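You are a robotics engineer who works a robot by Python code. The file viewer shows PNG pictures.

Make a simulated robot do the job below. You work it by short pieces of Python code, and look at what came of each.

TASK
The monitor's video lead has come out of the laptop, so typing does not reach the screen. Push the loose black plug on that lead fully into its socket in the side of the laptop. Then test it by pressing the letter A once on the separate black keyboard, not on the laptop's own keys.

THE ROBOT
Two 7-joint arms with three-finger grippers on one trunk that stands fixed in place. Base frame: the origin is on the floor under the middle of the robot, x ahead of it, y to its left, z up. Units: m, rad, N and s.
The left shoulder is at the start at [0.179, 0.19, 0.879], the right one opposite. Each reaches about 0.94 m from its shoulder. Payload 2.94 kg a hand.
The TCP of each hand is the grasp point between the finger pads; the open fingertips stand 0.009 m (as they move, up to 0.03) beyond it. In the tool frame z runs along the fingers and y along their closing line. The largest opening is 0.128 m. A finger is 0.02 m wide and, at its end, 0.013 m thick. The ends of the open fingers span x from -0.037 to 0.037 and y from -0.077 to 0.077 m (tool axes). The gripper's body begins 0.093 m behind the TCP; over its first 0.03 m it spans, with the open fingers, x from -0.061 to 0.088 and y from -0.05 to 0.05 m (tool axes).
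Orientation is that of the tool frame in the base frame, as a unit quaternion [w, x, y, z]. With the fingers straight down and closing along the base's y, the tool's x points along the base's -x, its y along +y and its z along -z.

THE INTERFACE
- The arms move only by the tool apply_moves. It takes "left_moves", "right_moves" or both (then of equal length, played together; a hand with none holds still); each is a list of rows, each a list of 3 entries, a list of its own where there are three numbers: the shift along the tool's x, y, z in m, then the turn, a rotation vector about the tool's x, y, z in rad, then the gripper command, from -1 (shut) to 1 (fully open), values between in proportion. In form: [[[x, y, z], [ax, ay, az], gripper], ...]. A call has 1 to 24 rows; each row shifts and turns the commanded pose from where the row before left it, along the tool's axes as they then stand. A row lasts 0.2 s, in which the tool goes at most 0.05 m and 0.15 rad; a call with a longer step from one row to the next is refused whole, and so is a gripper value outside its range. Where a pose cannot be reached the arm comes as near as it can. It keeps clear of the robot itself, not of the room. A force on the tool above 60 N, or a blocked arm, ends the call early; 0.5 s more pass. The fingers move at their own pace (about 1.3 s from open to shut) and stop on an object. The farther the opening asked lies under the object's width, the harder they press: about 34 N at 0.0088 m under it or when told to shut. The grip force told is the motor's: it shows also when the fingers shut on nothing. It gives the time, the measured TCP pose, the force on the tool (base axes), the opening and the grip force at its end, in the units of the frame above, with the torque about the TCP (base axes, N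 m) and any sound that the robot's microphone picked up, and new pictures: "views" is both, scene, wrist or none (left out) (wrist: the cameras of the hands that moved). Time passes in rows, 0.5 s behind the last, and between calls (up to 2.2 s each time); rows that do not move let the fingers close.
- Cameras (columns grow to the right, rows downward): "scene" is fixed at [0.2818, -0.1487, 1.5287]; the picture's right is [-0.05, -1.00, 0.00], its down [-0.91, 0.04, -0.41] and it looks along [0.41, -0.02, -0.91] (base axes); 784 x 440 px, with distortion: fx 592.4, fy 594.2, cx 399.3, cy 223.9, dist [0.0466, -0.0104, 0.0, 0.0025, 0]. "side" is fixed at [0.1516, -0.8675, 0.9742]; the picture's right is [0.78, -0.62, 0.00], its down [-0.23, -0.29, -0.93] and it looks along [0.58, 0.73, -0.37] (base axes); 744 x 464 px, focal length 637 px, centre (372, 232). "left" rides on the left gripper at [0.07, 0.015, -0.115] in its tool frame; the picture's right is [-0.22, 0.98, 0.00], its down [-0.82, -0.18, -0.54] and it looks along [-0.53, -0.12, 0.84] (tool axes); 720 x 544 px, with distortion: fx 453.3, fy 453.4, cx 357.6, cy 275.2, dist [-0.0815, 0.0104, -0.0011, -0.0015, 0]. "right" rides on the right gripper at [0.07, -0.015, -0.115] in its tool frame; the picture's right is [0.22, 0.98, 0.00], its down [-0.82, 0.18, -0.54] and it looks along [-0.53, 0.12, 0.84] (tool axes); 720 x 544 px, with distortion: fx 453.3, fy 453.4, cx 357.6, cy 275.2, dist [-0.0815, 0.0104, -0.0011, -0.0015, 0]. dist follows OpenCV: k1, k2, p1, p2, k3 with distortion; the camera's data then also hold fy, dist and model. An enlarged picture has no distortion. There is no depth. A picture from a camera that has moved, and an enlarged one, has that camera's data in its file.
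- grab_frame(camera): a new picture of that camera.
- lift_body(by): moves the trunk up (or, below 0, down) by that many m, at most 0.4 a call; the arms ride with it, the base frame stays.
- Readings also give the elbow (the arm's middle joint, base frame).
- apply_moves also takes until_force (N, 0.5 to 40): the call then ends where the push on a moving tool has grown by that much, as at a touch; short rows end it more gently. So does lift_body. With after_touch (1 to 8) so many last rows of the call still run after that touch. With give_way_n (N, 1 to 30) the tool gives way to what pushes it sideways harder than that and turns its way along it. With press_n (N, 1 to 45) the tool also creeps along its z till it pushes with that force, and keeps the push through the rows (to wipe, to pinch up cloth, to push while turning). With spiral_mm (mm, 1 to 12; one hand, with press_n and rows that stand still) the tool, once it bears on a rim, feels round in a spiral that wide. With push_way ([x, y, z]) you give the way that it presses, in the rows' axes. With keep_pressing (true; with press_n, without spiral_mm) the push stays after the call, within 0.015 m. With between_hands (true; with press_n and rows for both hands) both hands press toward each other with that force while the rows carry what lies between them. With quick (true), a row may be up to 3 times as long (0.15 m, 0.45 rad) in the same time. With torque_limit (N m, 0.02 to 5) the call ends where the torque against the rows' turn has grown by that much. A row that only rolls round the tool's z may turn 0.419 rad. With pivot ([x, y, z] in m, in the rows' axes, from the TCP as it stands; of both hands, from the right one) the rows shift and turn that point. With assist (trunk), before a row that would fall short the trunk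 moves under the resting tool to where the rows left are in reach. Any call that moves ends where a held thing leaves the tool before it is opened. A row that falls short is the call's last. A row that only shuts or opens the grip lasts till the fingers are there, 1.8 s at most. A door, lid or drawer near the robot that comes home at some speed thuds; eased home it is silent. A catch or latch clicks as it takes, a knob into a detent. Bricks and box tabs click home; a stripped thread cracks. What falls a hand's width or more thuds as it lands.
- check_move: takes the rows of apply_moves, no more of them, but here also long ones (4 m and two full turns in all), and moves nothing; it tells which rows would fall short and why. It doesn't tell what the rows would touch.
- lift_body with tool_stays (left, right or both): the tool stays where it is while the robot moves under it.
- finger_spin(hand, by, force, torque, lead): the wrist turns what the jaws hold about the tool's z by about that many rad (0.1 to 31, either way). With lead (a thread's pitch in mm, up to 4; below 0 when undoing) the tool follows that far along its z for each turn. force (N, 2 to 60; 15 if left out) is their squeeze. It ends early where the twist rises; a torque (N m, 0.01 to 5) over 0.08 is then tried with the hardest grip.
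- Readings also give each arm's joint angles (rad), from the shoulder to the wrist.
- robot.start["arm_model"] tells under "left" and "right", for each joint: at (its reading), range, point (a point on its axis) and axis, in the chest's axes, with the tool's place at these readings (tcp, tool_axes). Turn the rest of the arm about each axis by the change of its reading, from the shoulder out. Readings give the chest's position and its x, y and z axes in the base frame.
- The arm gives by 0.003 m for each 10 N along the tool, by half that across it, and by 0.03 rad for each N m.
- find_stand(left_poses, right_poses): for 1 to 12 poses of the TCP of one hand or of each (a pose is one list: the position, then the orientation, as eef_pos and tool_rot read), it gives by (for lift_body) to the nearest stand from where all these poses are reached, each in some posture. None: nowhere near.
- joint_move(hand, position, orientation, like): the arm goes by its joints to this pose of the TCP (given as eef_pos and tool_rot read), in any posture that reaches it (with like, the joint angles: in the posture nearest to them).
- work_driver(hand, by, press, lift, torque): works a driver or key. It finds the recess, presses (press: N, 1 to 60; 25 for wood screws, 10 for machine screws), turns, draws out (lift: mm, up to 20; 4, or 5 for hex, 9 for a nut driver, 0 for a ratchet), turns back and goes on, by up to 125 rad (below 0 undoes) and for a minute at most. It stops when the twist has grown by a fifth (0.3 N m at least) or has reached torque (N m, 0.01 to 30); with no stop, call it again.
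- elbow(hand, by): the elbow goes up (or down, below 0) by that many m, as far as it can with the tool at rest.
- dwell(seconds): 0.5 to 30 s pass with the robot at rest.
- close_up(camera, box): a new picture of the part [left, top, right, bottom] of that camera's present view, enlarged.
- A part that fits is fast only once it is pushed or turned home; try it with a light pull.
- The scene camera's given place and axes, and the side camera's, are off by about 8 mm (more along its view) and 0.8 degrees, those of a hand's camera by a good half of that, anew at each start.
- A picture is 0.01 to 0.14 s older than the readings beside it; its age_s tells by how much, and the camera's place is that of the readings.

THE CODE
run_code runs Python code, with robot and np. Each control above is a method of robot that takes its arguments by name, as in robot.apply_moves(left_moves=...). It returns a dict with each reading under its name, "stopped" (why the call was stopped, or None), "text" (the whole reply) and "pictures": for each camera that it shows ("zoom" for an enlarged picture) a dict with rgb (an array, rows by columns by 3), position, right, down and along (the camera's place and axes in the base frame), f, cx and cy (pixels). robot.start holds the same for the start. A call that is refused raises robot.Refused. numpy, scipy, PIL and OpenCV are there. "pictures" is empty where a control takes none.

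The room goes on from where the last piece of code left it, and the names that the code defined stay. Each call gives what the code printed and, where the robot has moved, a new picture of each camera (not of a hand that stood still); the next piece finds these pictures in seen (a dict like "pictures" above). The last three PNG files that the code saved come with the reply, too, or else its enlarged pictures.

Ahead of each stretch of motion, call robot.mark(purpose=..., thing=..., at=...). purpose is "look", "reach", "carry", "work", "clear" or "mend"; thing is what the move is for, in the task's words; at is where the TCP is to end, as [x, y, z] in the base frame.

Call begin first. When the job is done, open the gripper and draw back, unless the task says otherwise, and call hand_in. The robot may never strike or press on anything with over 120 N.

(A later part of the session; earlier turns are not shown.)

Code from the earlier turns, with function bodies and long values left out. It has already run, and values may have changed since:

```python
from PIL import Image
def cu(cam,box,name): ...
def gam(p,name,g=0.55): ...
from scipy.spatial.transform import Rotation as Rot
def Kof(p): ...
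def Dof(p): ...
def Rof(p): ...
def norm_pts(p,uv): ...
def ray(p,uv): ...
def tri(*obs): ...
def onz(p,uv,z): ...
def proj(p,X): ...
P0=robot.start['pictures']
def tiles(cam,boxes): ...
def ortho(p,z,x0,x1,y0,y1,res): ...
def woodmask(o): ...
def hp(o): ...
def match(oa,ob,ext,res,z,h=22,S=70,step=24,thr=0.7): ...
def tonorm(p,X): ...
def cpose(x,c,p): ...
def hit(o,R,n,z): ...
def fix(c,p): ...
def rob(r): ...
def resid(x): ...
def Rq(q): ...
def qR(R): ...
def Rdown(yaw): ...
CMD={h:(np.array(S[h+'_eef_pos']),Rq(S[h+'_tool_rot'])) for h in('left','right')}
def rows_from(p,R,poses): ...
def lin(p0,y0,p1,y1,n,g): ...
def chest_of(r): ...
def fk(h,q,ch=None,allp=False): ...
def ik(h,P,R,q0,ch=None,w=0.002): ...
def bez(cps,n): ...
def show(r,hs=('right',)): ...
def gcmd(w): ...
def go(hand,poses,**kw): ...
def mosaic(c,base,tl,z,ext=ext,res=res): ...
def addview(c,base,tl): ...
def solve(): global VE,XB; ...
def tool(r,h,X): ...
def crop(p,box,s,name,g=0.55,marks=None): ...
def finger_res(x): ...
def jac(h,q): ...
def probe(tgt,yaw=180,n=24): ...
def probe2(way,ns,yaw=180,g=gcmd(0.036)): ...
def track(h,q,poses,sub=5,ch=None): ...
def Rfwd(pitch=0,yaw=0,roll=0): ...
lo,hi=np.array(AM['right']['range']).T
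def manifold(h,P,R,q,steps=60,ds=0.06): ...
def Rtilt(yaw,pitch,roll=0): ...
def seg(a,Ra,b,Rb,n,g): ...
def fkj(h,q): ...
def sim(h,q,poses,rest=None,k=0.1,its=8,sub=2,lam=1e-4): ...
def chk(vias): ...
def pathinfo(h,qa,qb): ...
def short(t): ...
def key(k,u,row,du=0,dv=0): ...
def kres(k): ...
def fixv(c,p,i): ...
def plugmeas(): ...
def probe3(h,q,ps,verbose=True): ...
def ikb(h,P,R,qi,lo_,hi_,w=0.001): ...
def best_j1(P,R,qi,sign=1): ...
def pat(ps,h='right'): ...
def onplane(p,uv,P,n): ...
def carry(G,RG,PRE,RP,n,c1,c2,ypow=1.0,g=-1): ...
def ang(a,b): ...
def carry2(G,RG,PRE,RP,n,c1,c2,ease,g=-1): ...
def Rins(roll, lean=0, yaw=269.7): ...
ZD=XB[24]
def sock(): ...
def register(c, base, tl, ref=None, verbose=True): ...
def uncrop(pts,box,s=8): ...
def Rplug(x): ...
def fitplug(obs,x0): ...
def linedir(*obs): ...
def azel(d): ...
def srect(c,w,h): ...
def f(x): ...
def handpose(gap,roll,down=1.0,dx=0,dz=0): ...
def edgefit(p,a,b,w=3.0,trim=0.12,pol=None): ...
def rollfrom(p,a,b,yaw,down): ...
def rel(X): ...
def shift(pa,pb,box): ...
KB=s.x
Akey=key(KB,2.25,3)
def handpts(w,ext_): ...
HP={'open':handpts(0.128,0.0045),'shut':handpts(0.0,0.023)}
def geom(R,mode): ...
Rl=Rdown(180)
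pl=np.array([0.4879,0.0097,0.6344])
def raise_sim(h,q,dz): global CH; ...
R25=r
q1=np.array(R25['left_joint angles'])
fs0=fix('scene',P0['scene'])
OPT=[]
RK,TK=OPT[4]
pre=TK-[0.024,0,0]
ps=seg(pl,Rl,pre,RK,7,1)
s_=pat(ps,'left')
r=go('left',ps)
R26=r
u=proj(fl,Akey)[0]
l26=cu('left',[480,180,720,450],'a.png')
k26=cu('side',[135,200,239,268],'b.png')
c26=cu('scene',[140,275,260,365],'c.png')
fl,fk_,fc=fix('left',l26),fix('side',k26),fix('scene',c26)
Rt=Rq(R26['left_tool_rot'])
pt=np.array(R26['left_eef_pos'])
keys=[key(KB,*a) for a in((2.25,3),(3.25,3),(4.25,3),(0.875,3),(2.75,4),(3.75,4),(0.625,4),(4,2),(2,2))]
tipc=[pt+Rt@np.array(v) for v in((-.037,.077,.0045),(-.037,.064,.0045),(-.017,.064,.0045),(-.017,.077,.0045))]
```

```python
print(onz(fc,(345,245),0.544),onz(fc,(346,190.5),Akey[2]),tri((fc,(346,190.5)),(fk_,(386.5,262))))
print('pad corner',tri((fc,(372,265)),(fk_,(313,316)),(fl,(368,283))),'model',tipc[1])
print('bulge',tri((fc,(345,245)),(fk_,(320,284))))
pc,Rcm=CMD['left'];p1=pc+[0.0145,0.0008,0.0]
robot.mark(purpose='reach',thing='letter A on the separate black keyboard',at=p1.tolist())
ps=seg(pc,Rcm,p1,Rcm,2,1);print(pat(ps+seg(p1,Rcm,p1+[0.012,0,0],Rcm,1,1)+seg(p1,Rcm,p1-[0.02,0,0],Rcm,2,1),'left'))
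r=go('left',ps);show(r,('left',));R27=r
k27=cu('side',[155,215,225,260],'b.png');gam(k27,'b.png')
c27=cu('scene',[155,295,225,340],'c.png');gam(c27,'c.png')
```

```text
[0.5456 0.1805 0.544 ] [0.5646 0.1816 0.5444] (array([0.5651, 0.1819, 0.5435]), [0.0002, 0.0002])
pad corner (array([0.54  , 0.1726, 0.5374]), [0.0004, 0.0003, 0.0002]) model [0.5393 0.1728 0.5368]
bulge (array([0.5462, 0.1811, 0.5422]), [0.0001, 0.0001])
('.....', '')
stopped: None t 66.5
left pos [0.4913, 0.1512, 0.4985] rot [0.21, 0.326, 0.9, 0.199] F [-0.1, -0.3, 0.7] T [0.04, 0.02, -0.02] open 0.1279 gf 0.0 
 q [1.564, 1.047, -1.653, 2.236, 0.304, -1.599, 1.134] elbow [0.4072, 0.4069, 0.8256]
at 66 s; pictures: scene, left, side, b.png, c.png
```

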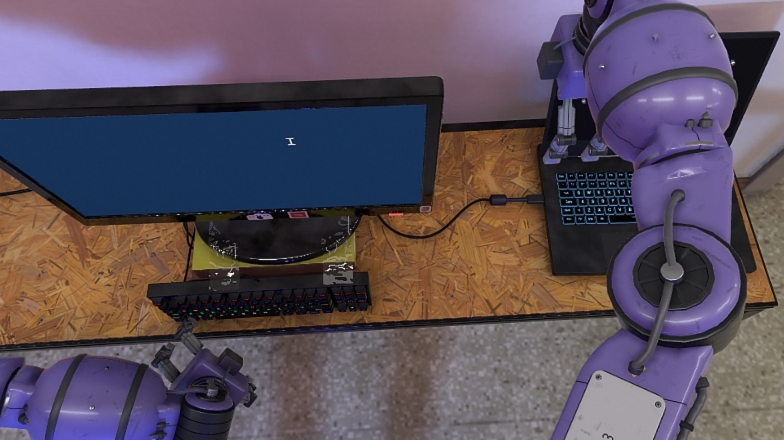

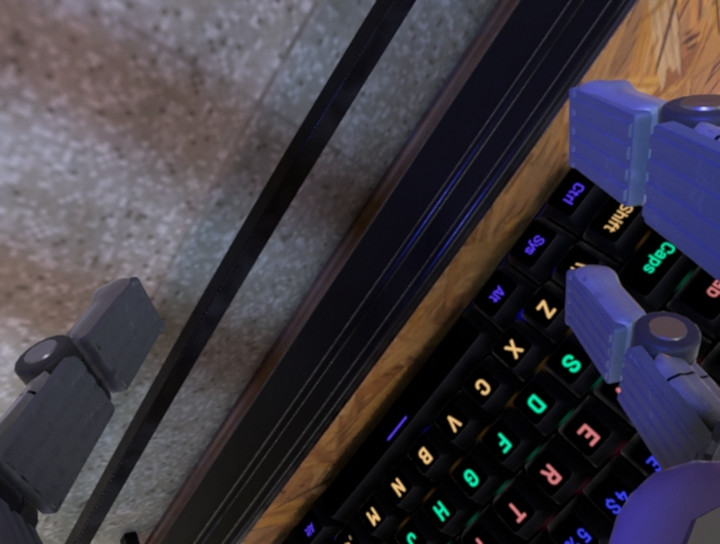

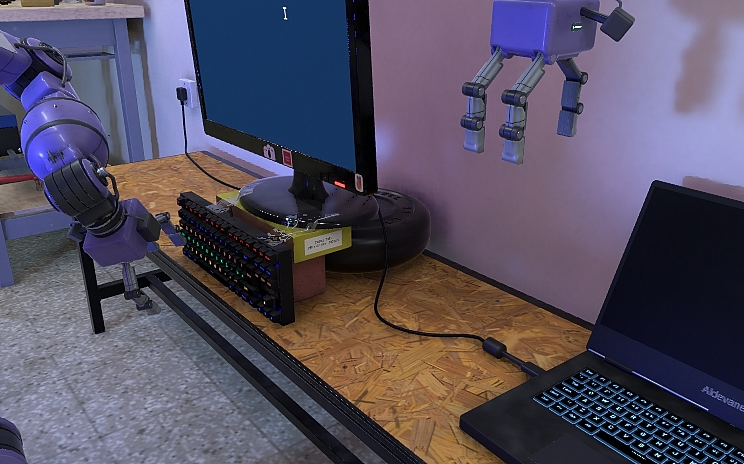

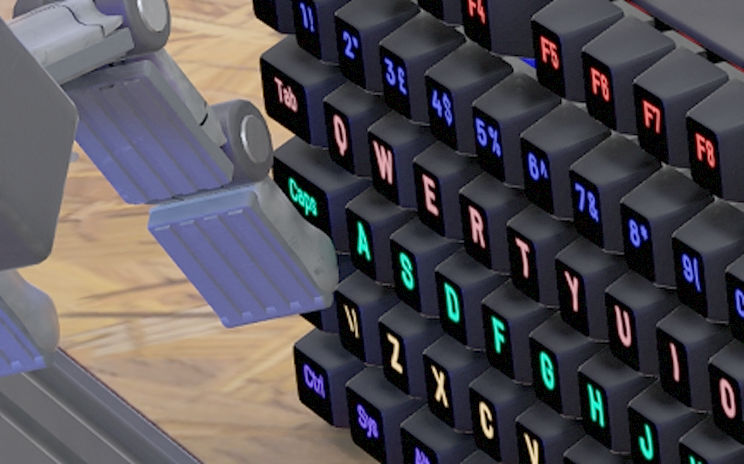

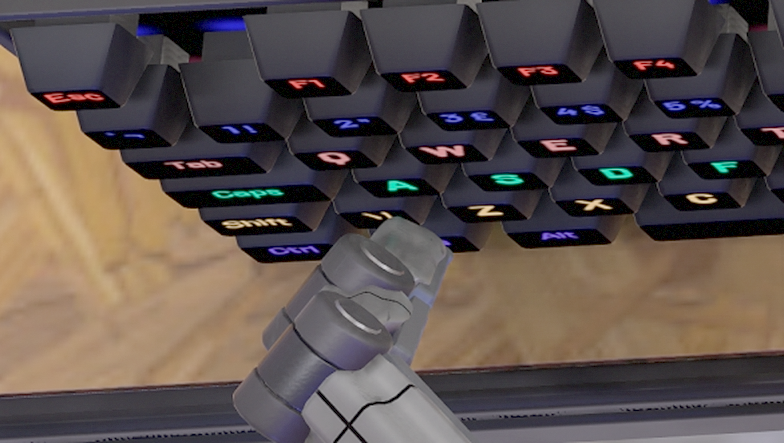

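```python
fk_,fc=fix('side',k27),fix('scene',c27)
Aa,e=tri((fc,(401,186)),(fk_,(364,241)));B_,e2=tri((fc,(398,217)),(fk_,(337,260)));Pd,e3=tri((fc,(451,253)),(fk_,(328,306)))
print(Aa,B_,Pd,(Aa-B_)*1000,(Aa-(Pd+np.array([0.5462,0.1811,0.5422])-[0.54,0.1726,0.5374]))*1000,e,e2,e3)
```

```text
[0.565  0.1815 0.5436] [0.5602 0.1825 0.5409] [0.5546 0.1744 0.5362] [ 4.7844 -1.0181  2.7132] [ 4.2209 -1.4564  2.6127] [0.0004, 0.0004] [0.0003, 0.0003] [0.0003, 0.0003]
at 66 s; pictures: none, as the robot has not moved
```

```python
print(CMD['left'], Akey)
p=cu('side',[155,215,225,260],'a_side.png')
p2=cu('scene',[155,295,225,340],'a_scene.png')
p3=cu('scene',[60,110,330,215],'mon0.png')
```

```text
(array([0.4929, 0.1527, 0.4997]), array([[-0.7   ,  0.5   ,  0.51  ],
       [ 0.6687,  0.7097,  0.222 ],
       [-0.2509,  0.4964, -0.831 ]])) [0.565  0.1817 0.5444]
at 66 s; pictures: a_side.png, a_scene.png, mon0.png
```

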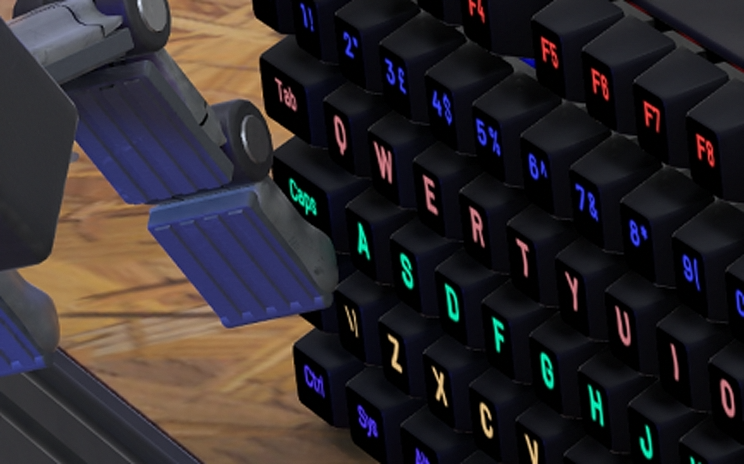

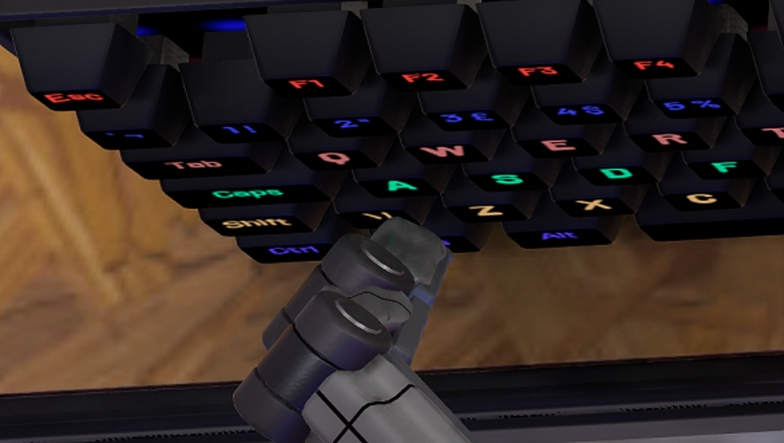

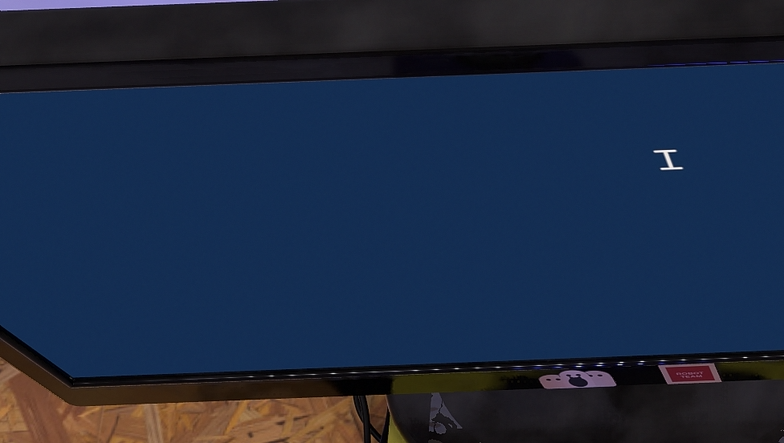

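```python
for c in ('scene','side','left'):
    r=robot.grab_frame(camera=c)
    Image.fromarray(r['pictures'][c]['rgb']).resize((int(r['pictures'][c]['rgb'].shape[1]*1.6),int(r['pictures'][c]['rgb'].shape[0]*1.6)),Image.LANCZOS).save(f'g_{c}.png')
print(r['text'][:1500])
```

```text
taken
at 66 s; pictures: g_scene.png, g_side.png, g_left.png
```

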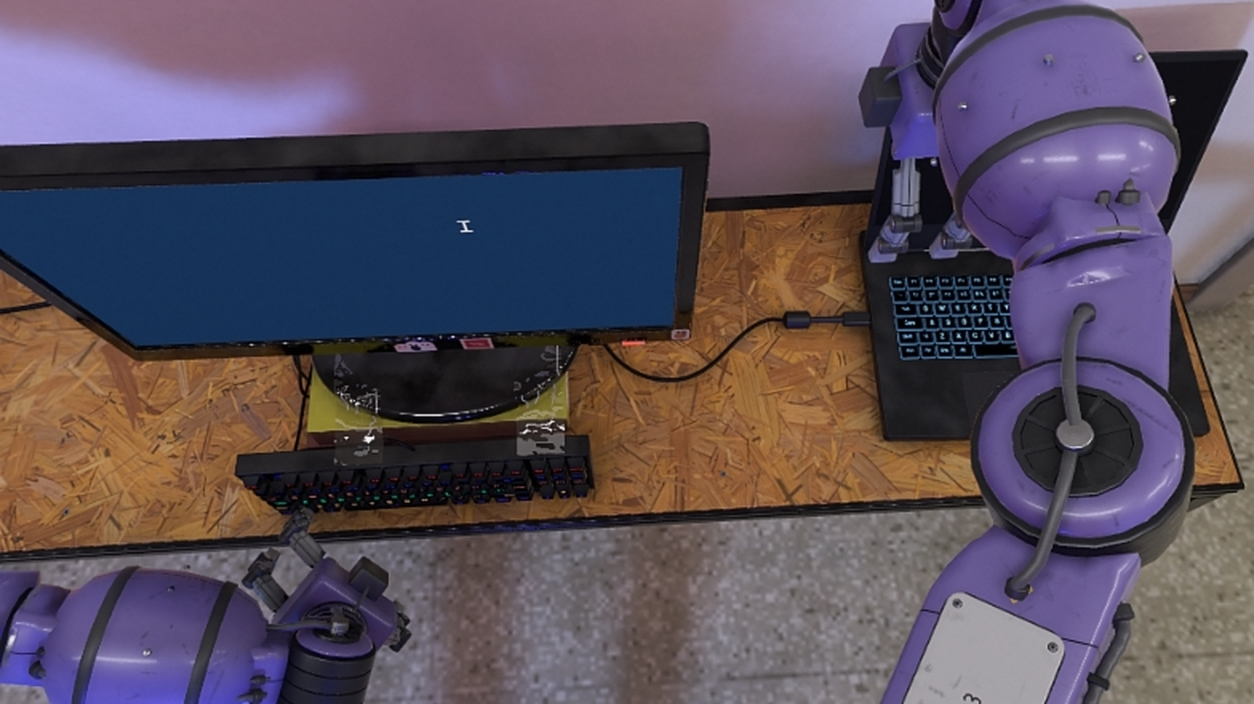

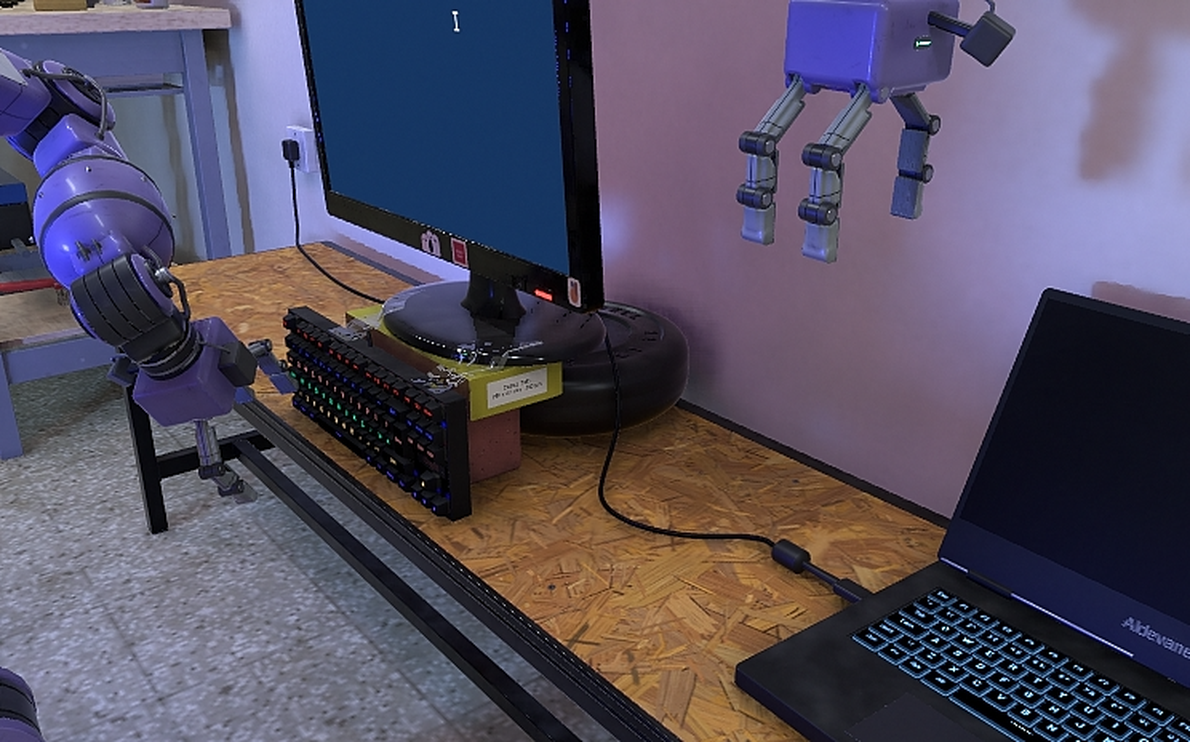

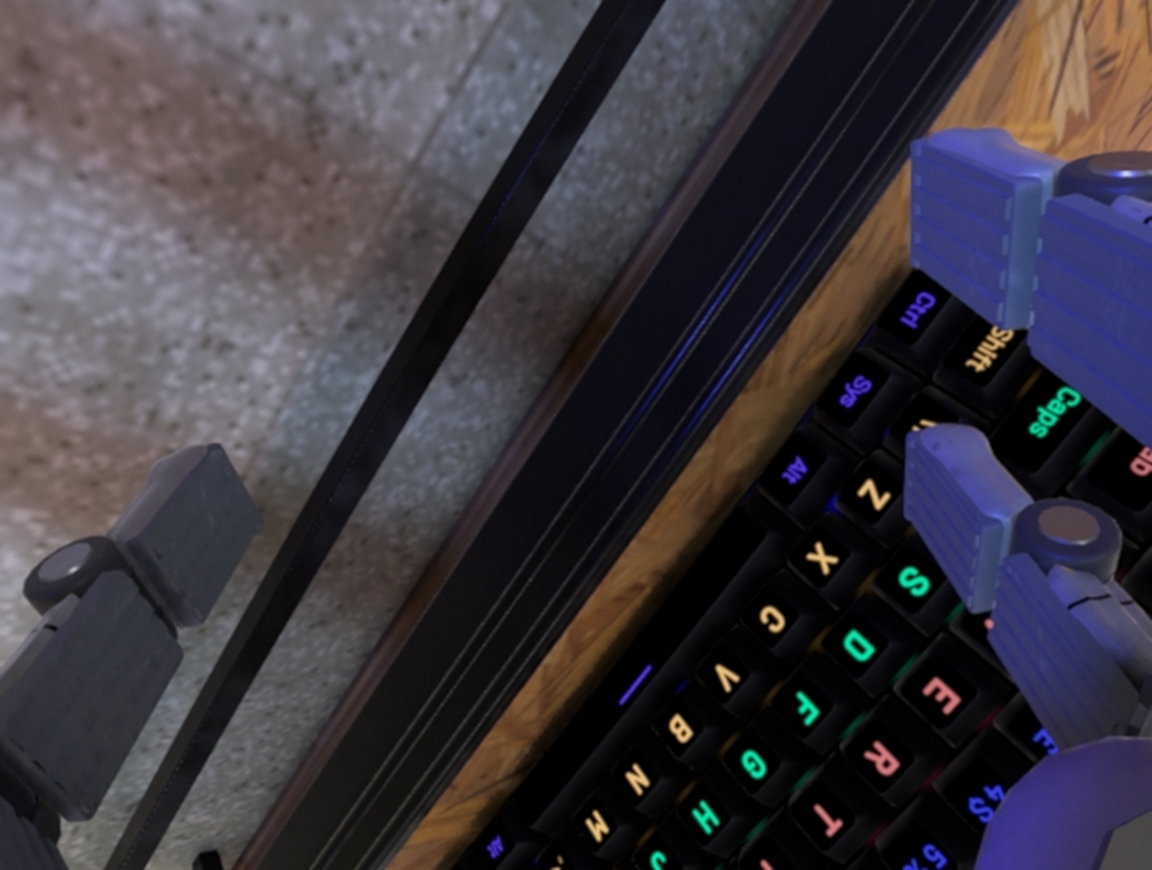

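```python
p0,R0=CMD['left']; p0=p0.copy()
al=np.array([0,-0.0008,0.003])
ps=[(p0+al+[0.001,0,0],R0,1),(p0+al+[0.002,0,0],R0,1),(p0+al+[0.009,0,0],R0,1),(p0+al+[0.009,0,0],R0,1),(p0+al+[-0.012,0,0],R0,1)]
print(pat(ps,'left'))
robot.mark(purpose='work',thing='letter A on the separate black keyboard',at=[float(v) for v in ps[2][0]])
r=go('left',ps)
show(r,('left',)); print(r['text'][:900])
cu('side',[155,215,225,260],'a_side.png')
cu('scene',[155,295,225,340],'a_scene.png')
cu('scene',[0,80,450,240],'mon1.png');
```

```text
('.....', '')
stopped: None t 67.9
left pos [0.4824, 0.1512, 0.5024] rot [0.211, 0.325, 0.9, 0.2] F [-0.2, 0.3, -0.8] T [-0.01, 0.01, -0.01] open 0.1279 gf 0.1 
 q [1.546, 1.047, -1.648, 2.267, 0.286, -1.632, 1.143] elbow [0.4024, 0.4095, 0.8234]
clock: 67.9
left_eef_pos: [0.4824, 0.1512, 0.5024]
left_tool_rot: [0.211, 0.325, 0.9, 0.2]
left_wrist_force: [-0.2, 0.3, -0.8]
left_torque: [-0.01, 0.01, -0.01]
left_opening: 0.1279
left_gripper_force: 0.1
left_joint angles: [1.546, 1.047, -1.648, 2.267, 0.286, -1.632, 1.143]
left_elbow: [0.4024, 0.4095, 0.8234]
right_eef_pos: [0.7522, -0.4161, 0.8093]
right_tool_rot: [-0.019, 0.72, -0.694, -0.002]
right_wrist_force: [-0.4, 0.6, 0.4]
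right_torque: [0.0, 0.01, 0.0]
right_opening: 0.1281
right_gripper_force: 0.0
right_joint angles: [-0.749, 2.566, 1.288, 0.7, 2.025, -1.501, -1.62]
right_elbow: [0.411, -0.3909, 1.0513]
left joints allow a turn about the tool's z of: [0.175, -3.491]
trunk travel left (down, up): [-0.18, 0.367]
chest position: [0.1023, 0.0005, 0.9794]
chest axes: [[0.7572, 0.0001, -0.6532], [0.0, 1.0, 0.0001], [0.6532, -0.0001, 0.7572]]
heard: click, click
at 68 s; pictures: scene, left, side, a_side.png, a_scene.png, mon1.png
```

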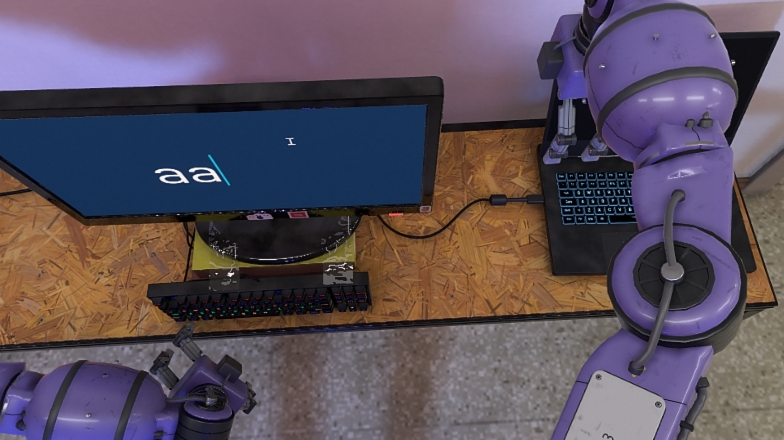

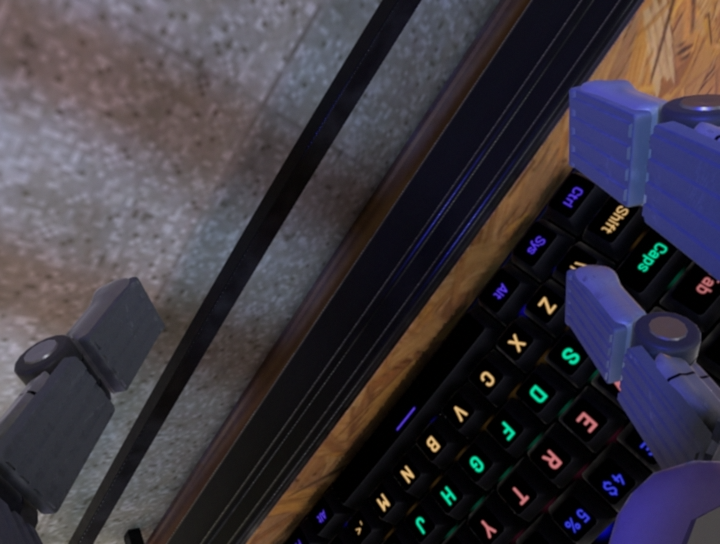

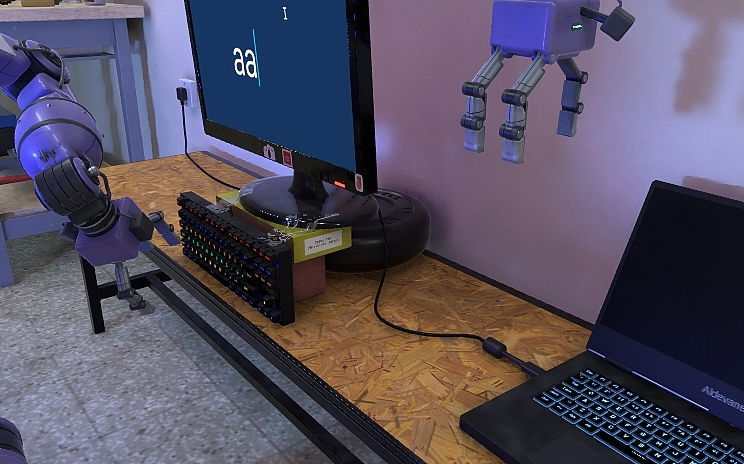

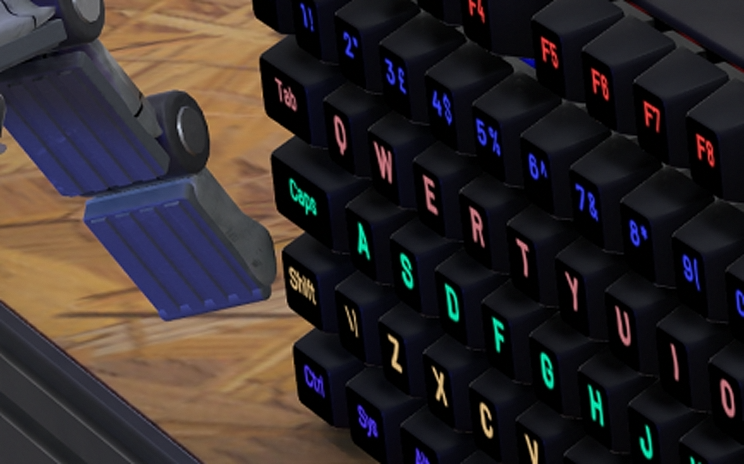

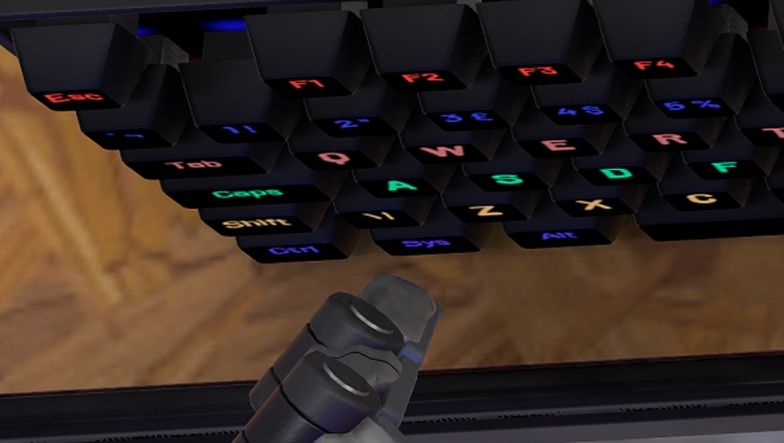

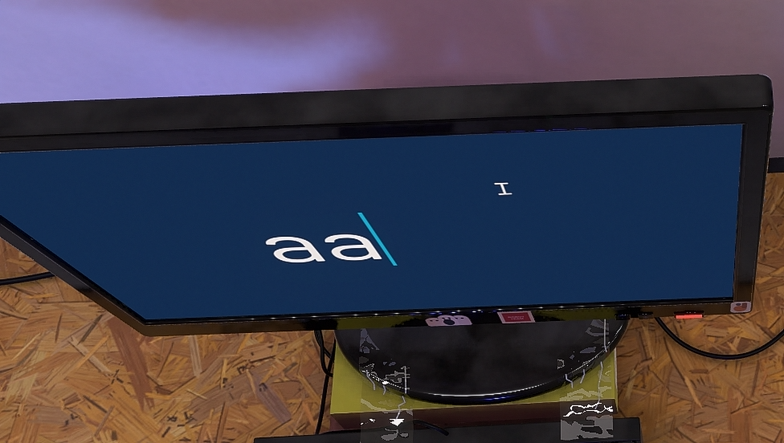

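```python
p0,R0=CMD['left']
for d in ([-0.06,0.03,0.03],[-0.08,0.03,0.03],[-0.08,0.0,0.0],[-0.06,0.05,0.06],[-0.1,0.04,0.02],[-0.1,0.0,0.0]):
    print(d,pat(seg(p0,R0,p0+d,R0,5,1),'left'))
```

```text
[-0.06, 0.03, 0.03] ('.....', '')
[-0.08, 0.03, 0.03] ('.....', '')
[-0.08, 0.0, 0.0] ('.....', '')
[-0.06, 0.05, 0.06] ('....x', '(row 5: joint 4 at its end (1 is at the shoulder); short by 0.02 m and 0.0 rad; the last pose is in reach with the trunk moved by ')
[-0.1, 0.04, 0.02] ('.....', '')
[-0.1, 0.0, 0.0] ('.....', '')
at 68 s; pictures: scene, side
```

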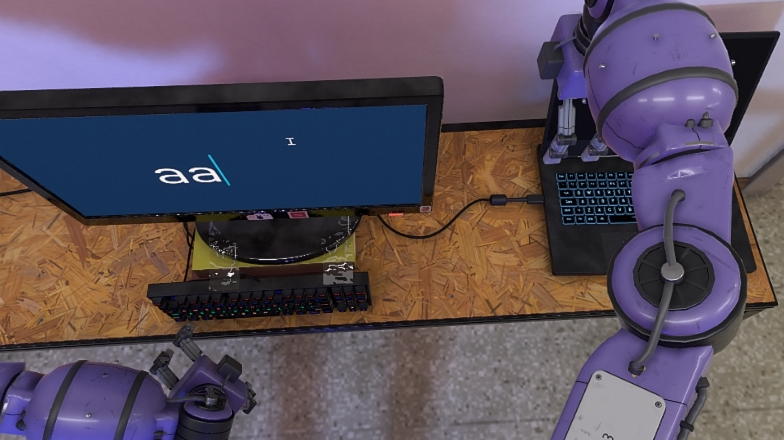

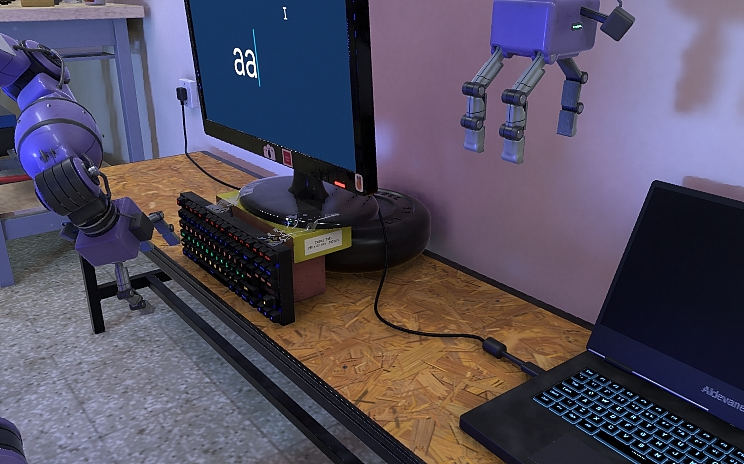

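```python
p0,R0=CMD['left']; tgt=p0+np.array([-0.1,0.02,0.01])
ps=seg(p0,R0,tgt,R0,4,1); pt=pat(ps,'left'); print(pt)
if 'x' not in pt[0]:
    robot.mark(purpose='clear',thing='separate black keyboard',at=[float(v) for v in tgt])
    r=go('left',ps); show(r,('left',)); print(r['text'][-400:])
cu('scene',[480,175,570,230],'plug_scene.png')
cu('side',[470,325,580,395],'plug_side.png')
cu('side',[160,0,400,330],'kb_side.png');
```

```text
('....', '')
stopped: None t 69.1
left pos [0.3818, 0.1705, 0.5121] rot [0.212, 0.324, 0.9, 0.2] F [-0.3, -0.2, 0.0] T [0.03, -0.06, 0.02] open 0.1279 gf 0.1 
 q [1.422, 1.054, -1.772, 2.475, 0.093, -1.824, 1.264] elbow [0.3734, 0.4234, 0.7964]
-0.03, 0.01]
right_opening: 0.1281
right_gripper_force: 0.0
right_joint angles: [-0.749, 2.566, 1.288, 0.7, 2.026, -1.499, -1.62]
right_elbow: [0.411, -0.3909, 1.0513]
left joints allow a turn about the tool's z of: [0.524, -3.491]
trunk travel left (down, up): [-0.18, 0.367]
chest position: [0.1022, 0.0006, 0.9797]
chest axes: [[0.7574, 0.0001, -0.6529], [0.0, 1.0, 0.0001], [0.6529, 0.0, 0.7574]]
at 69 s; pictures: scene, left, side, plug_scene.png, plug_side.png, kb_side.png
```

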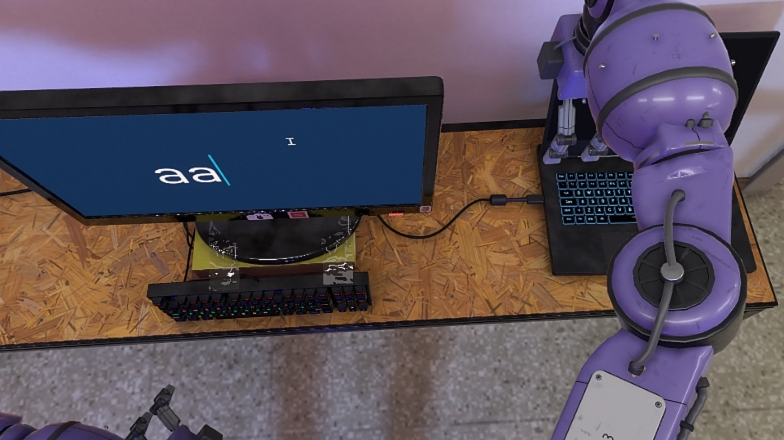

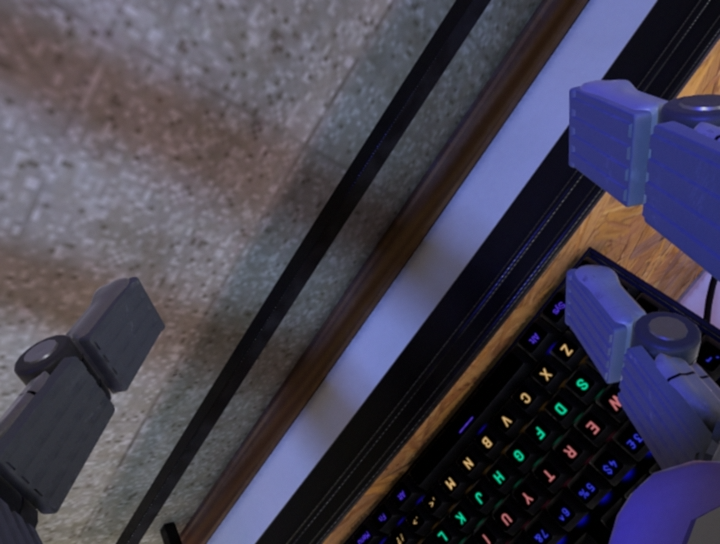

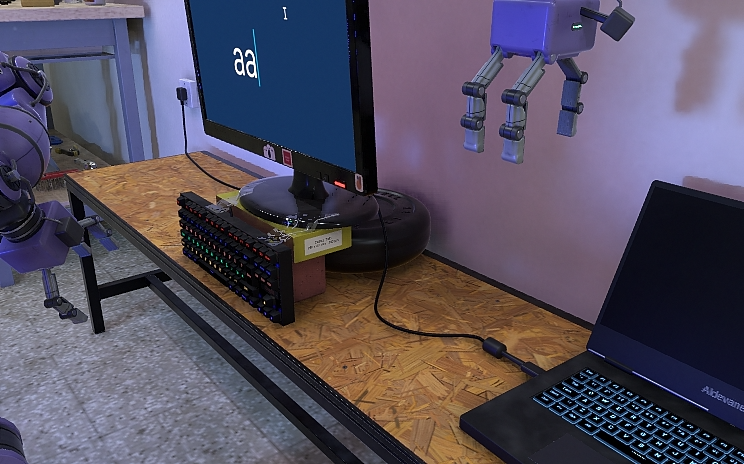

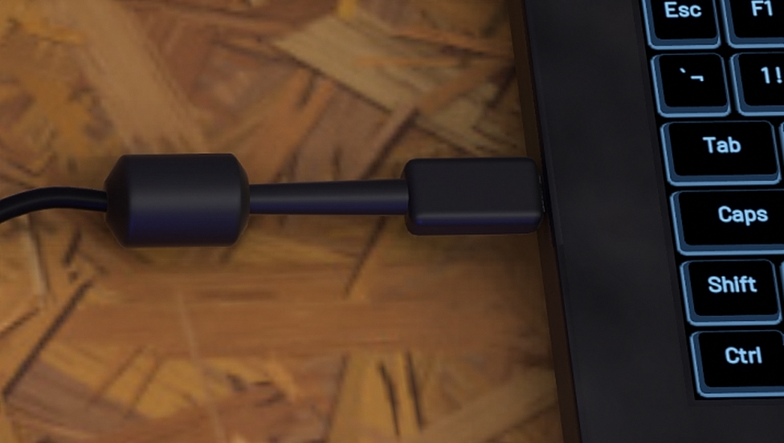

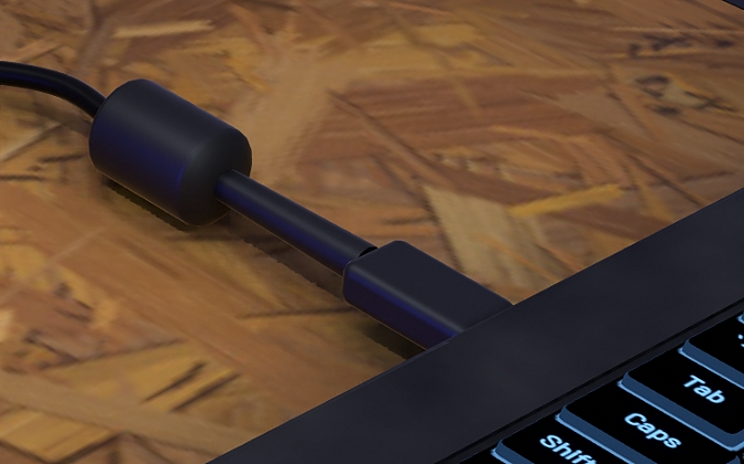

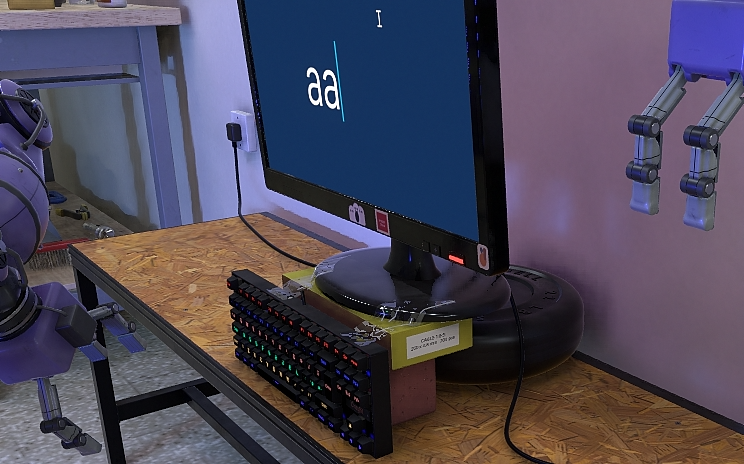

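Request:
hand_in()

```text
Handed in.
```

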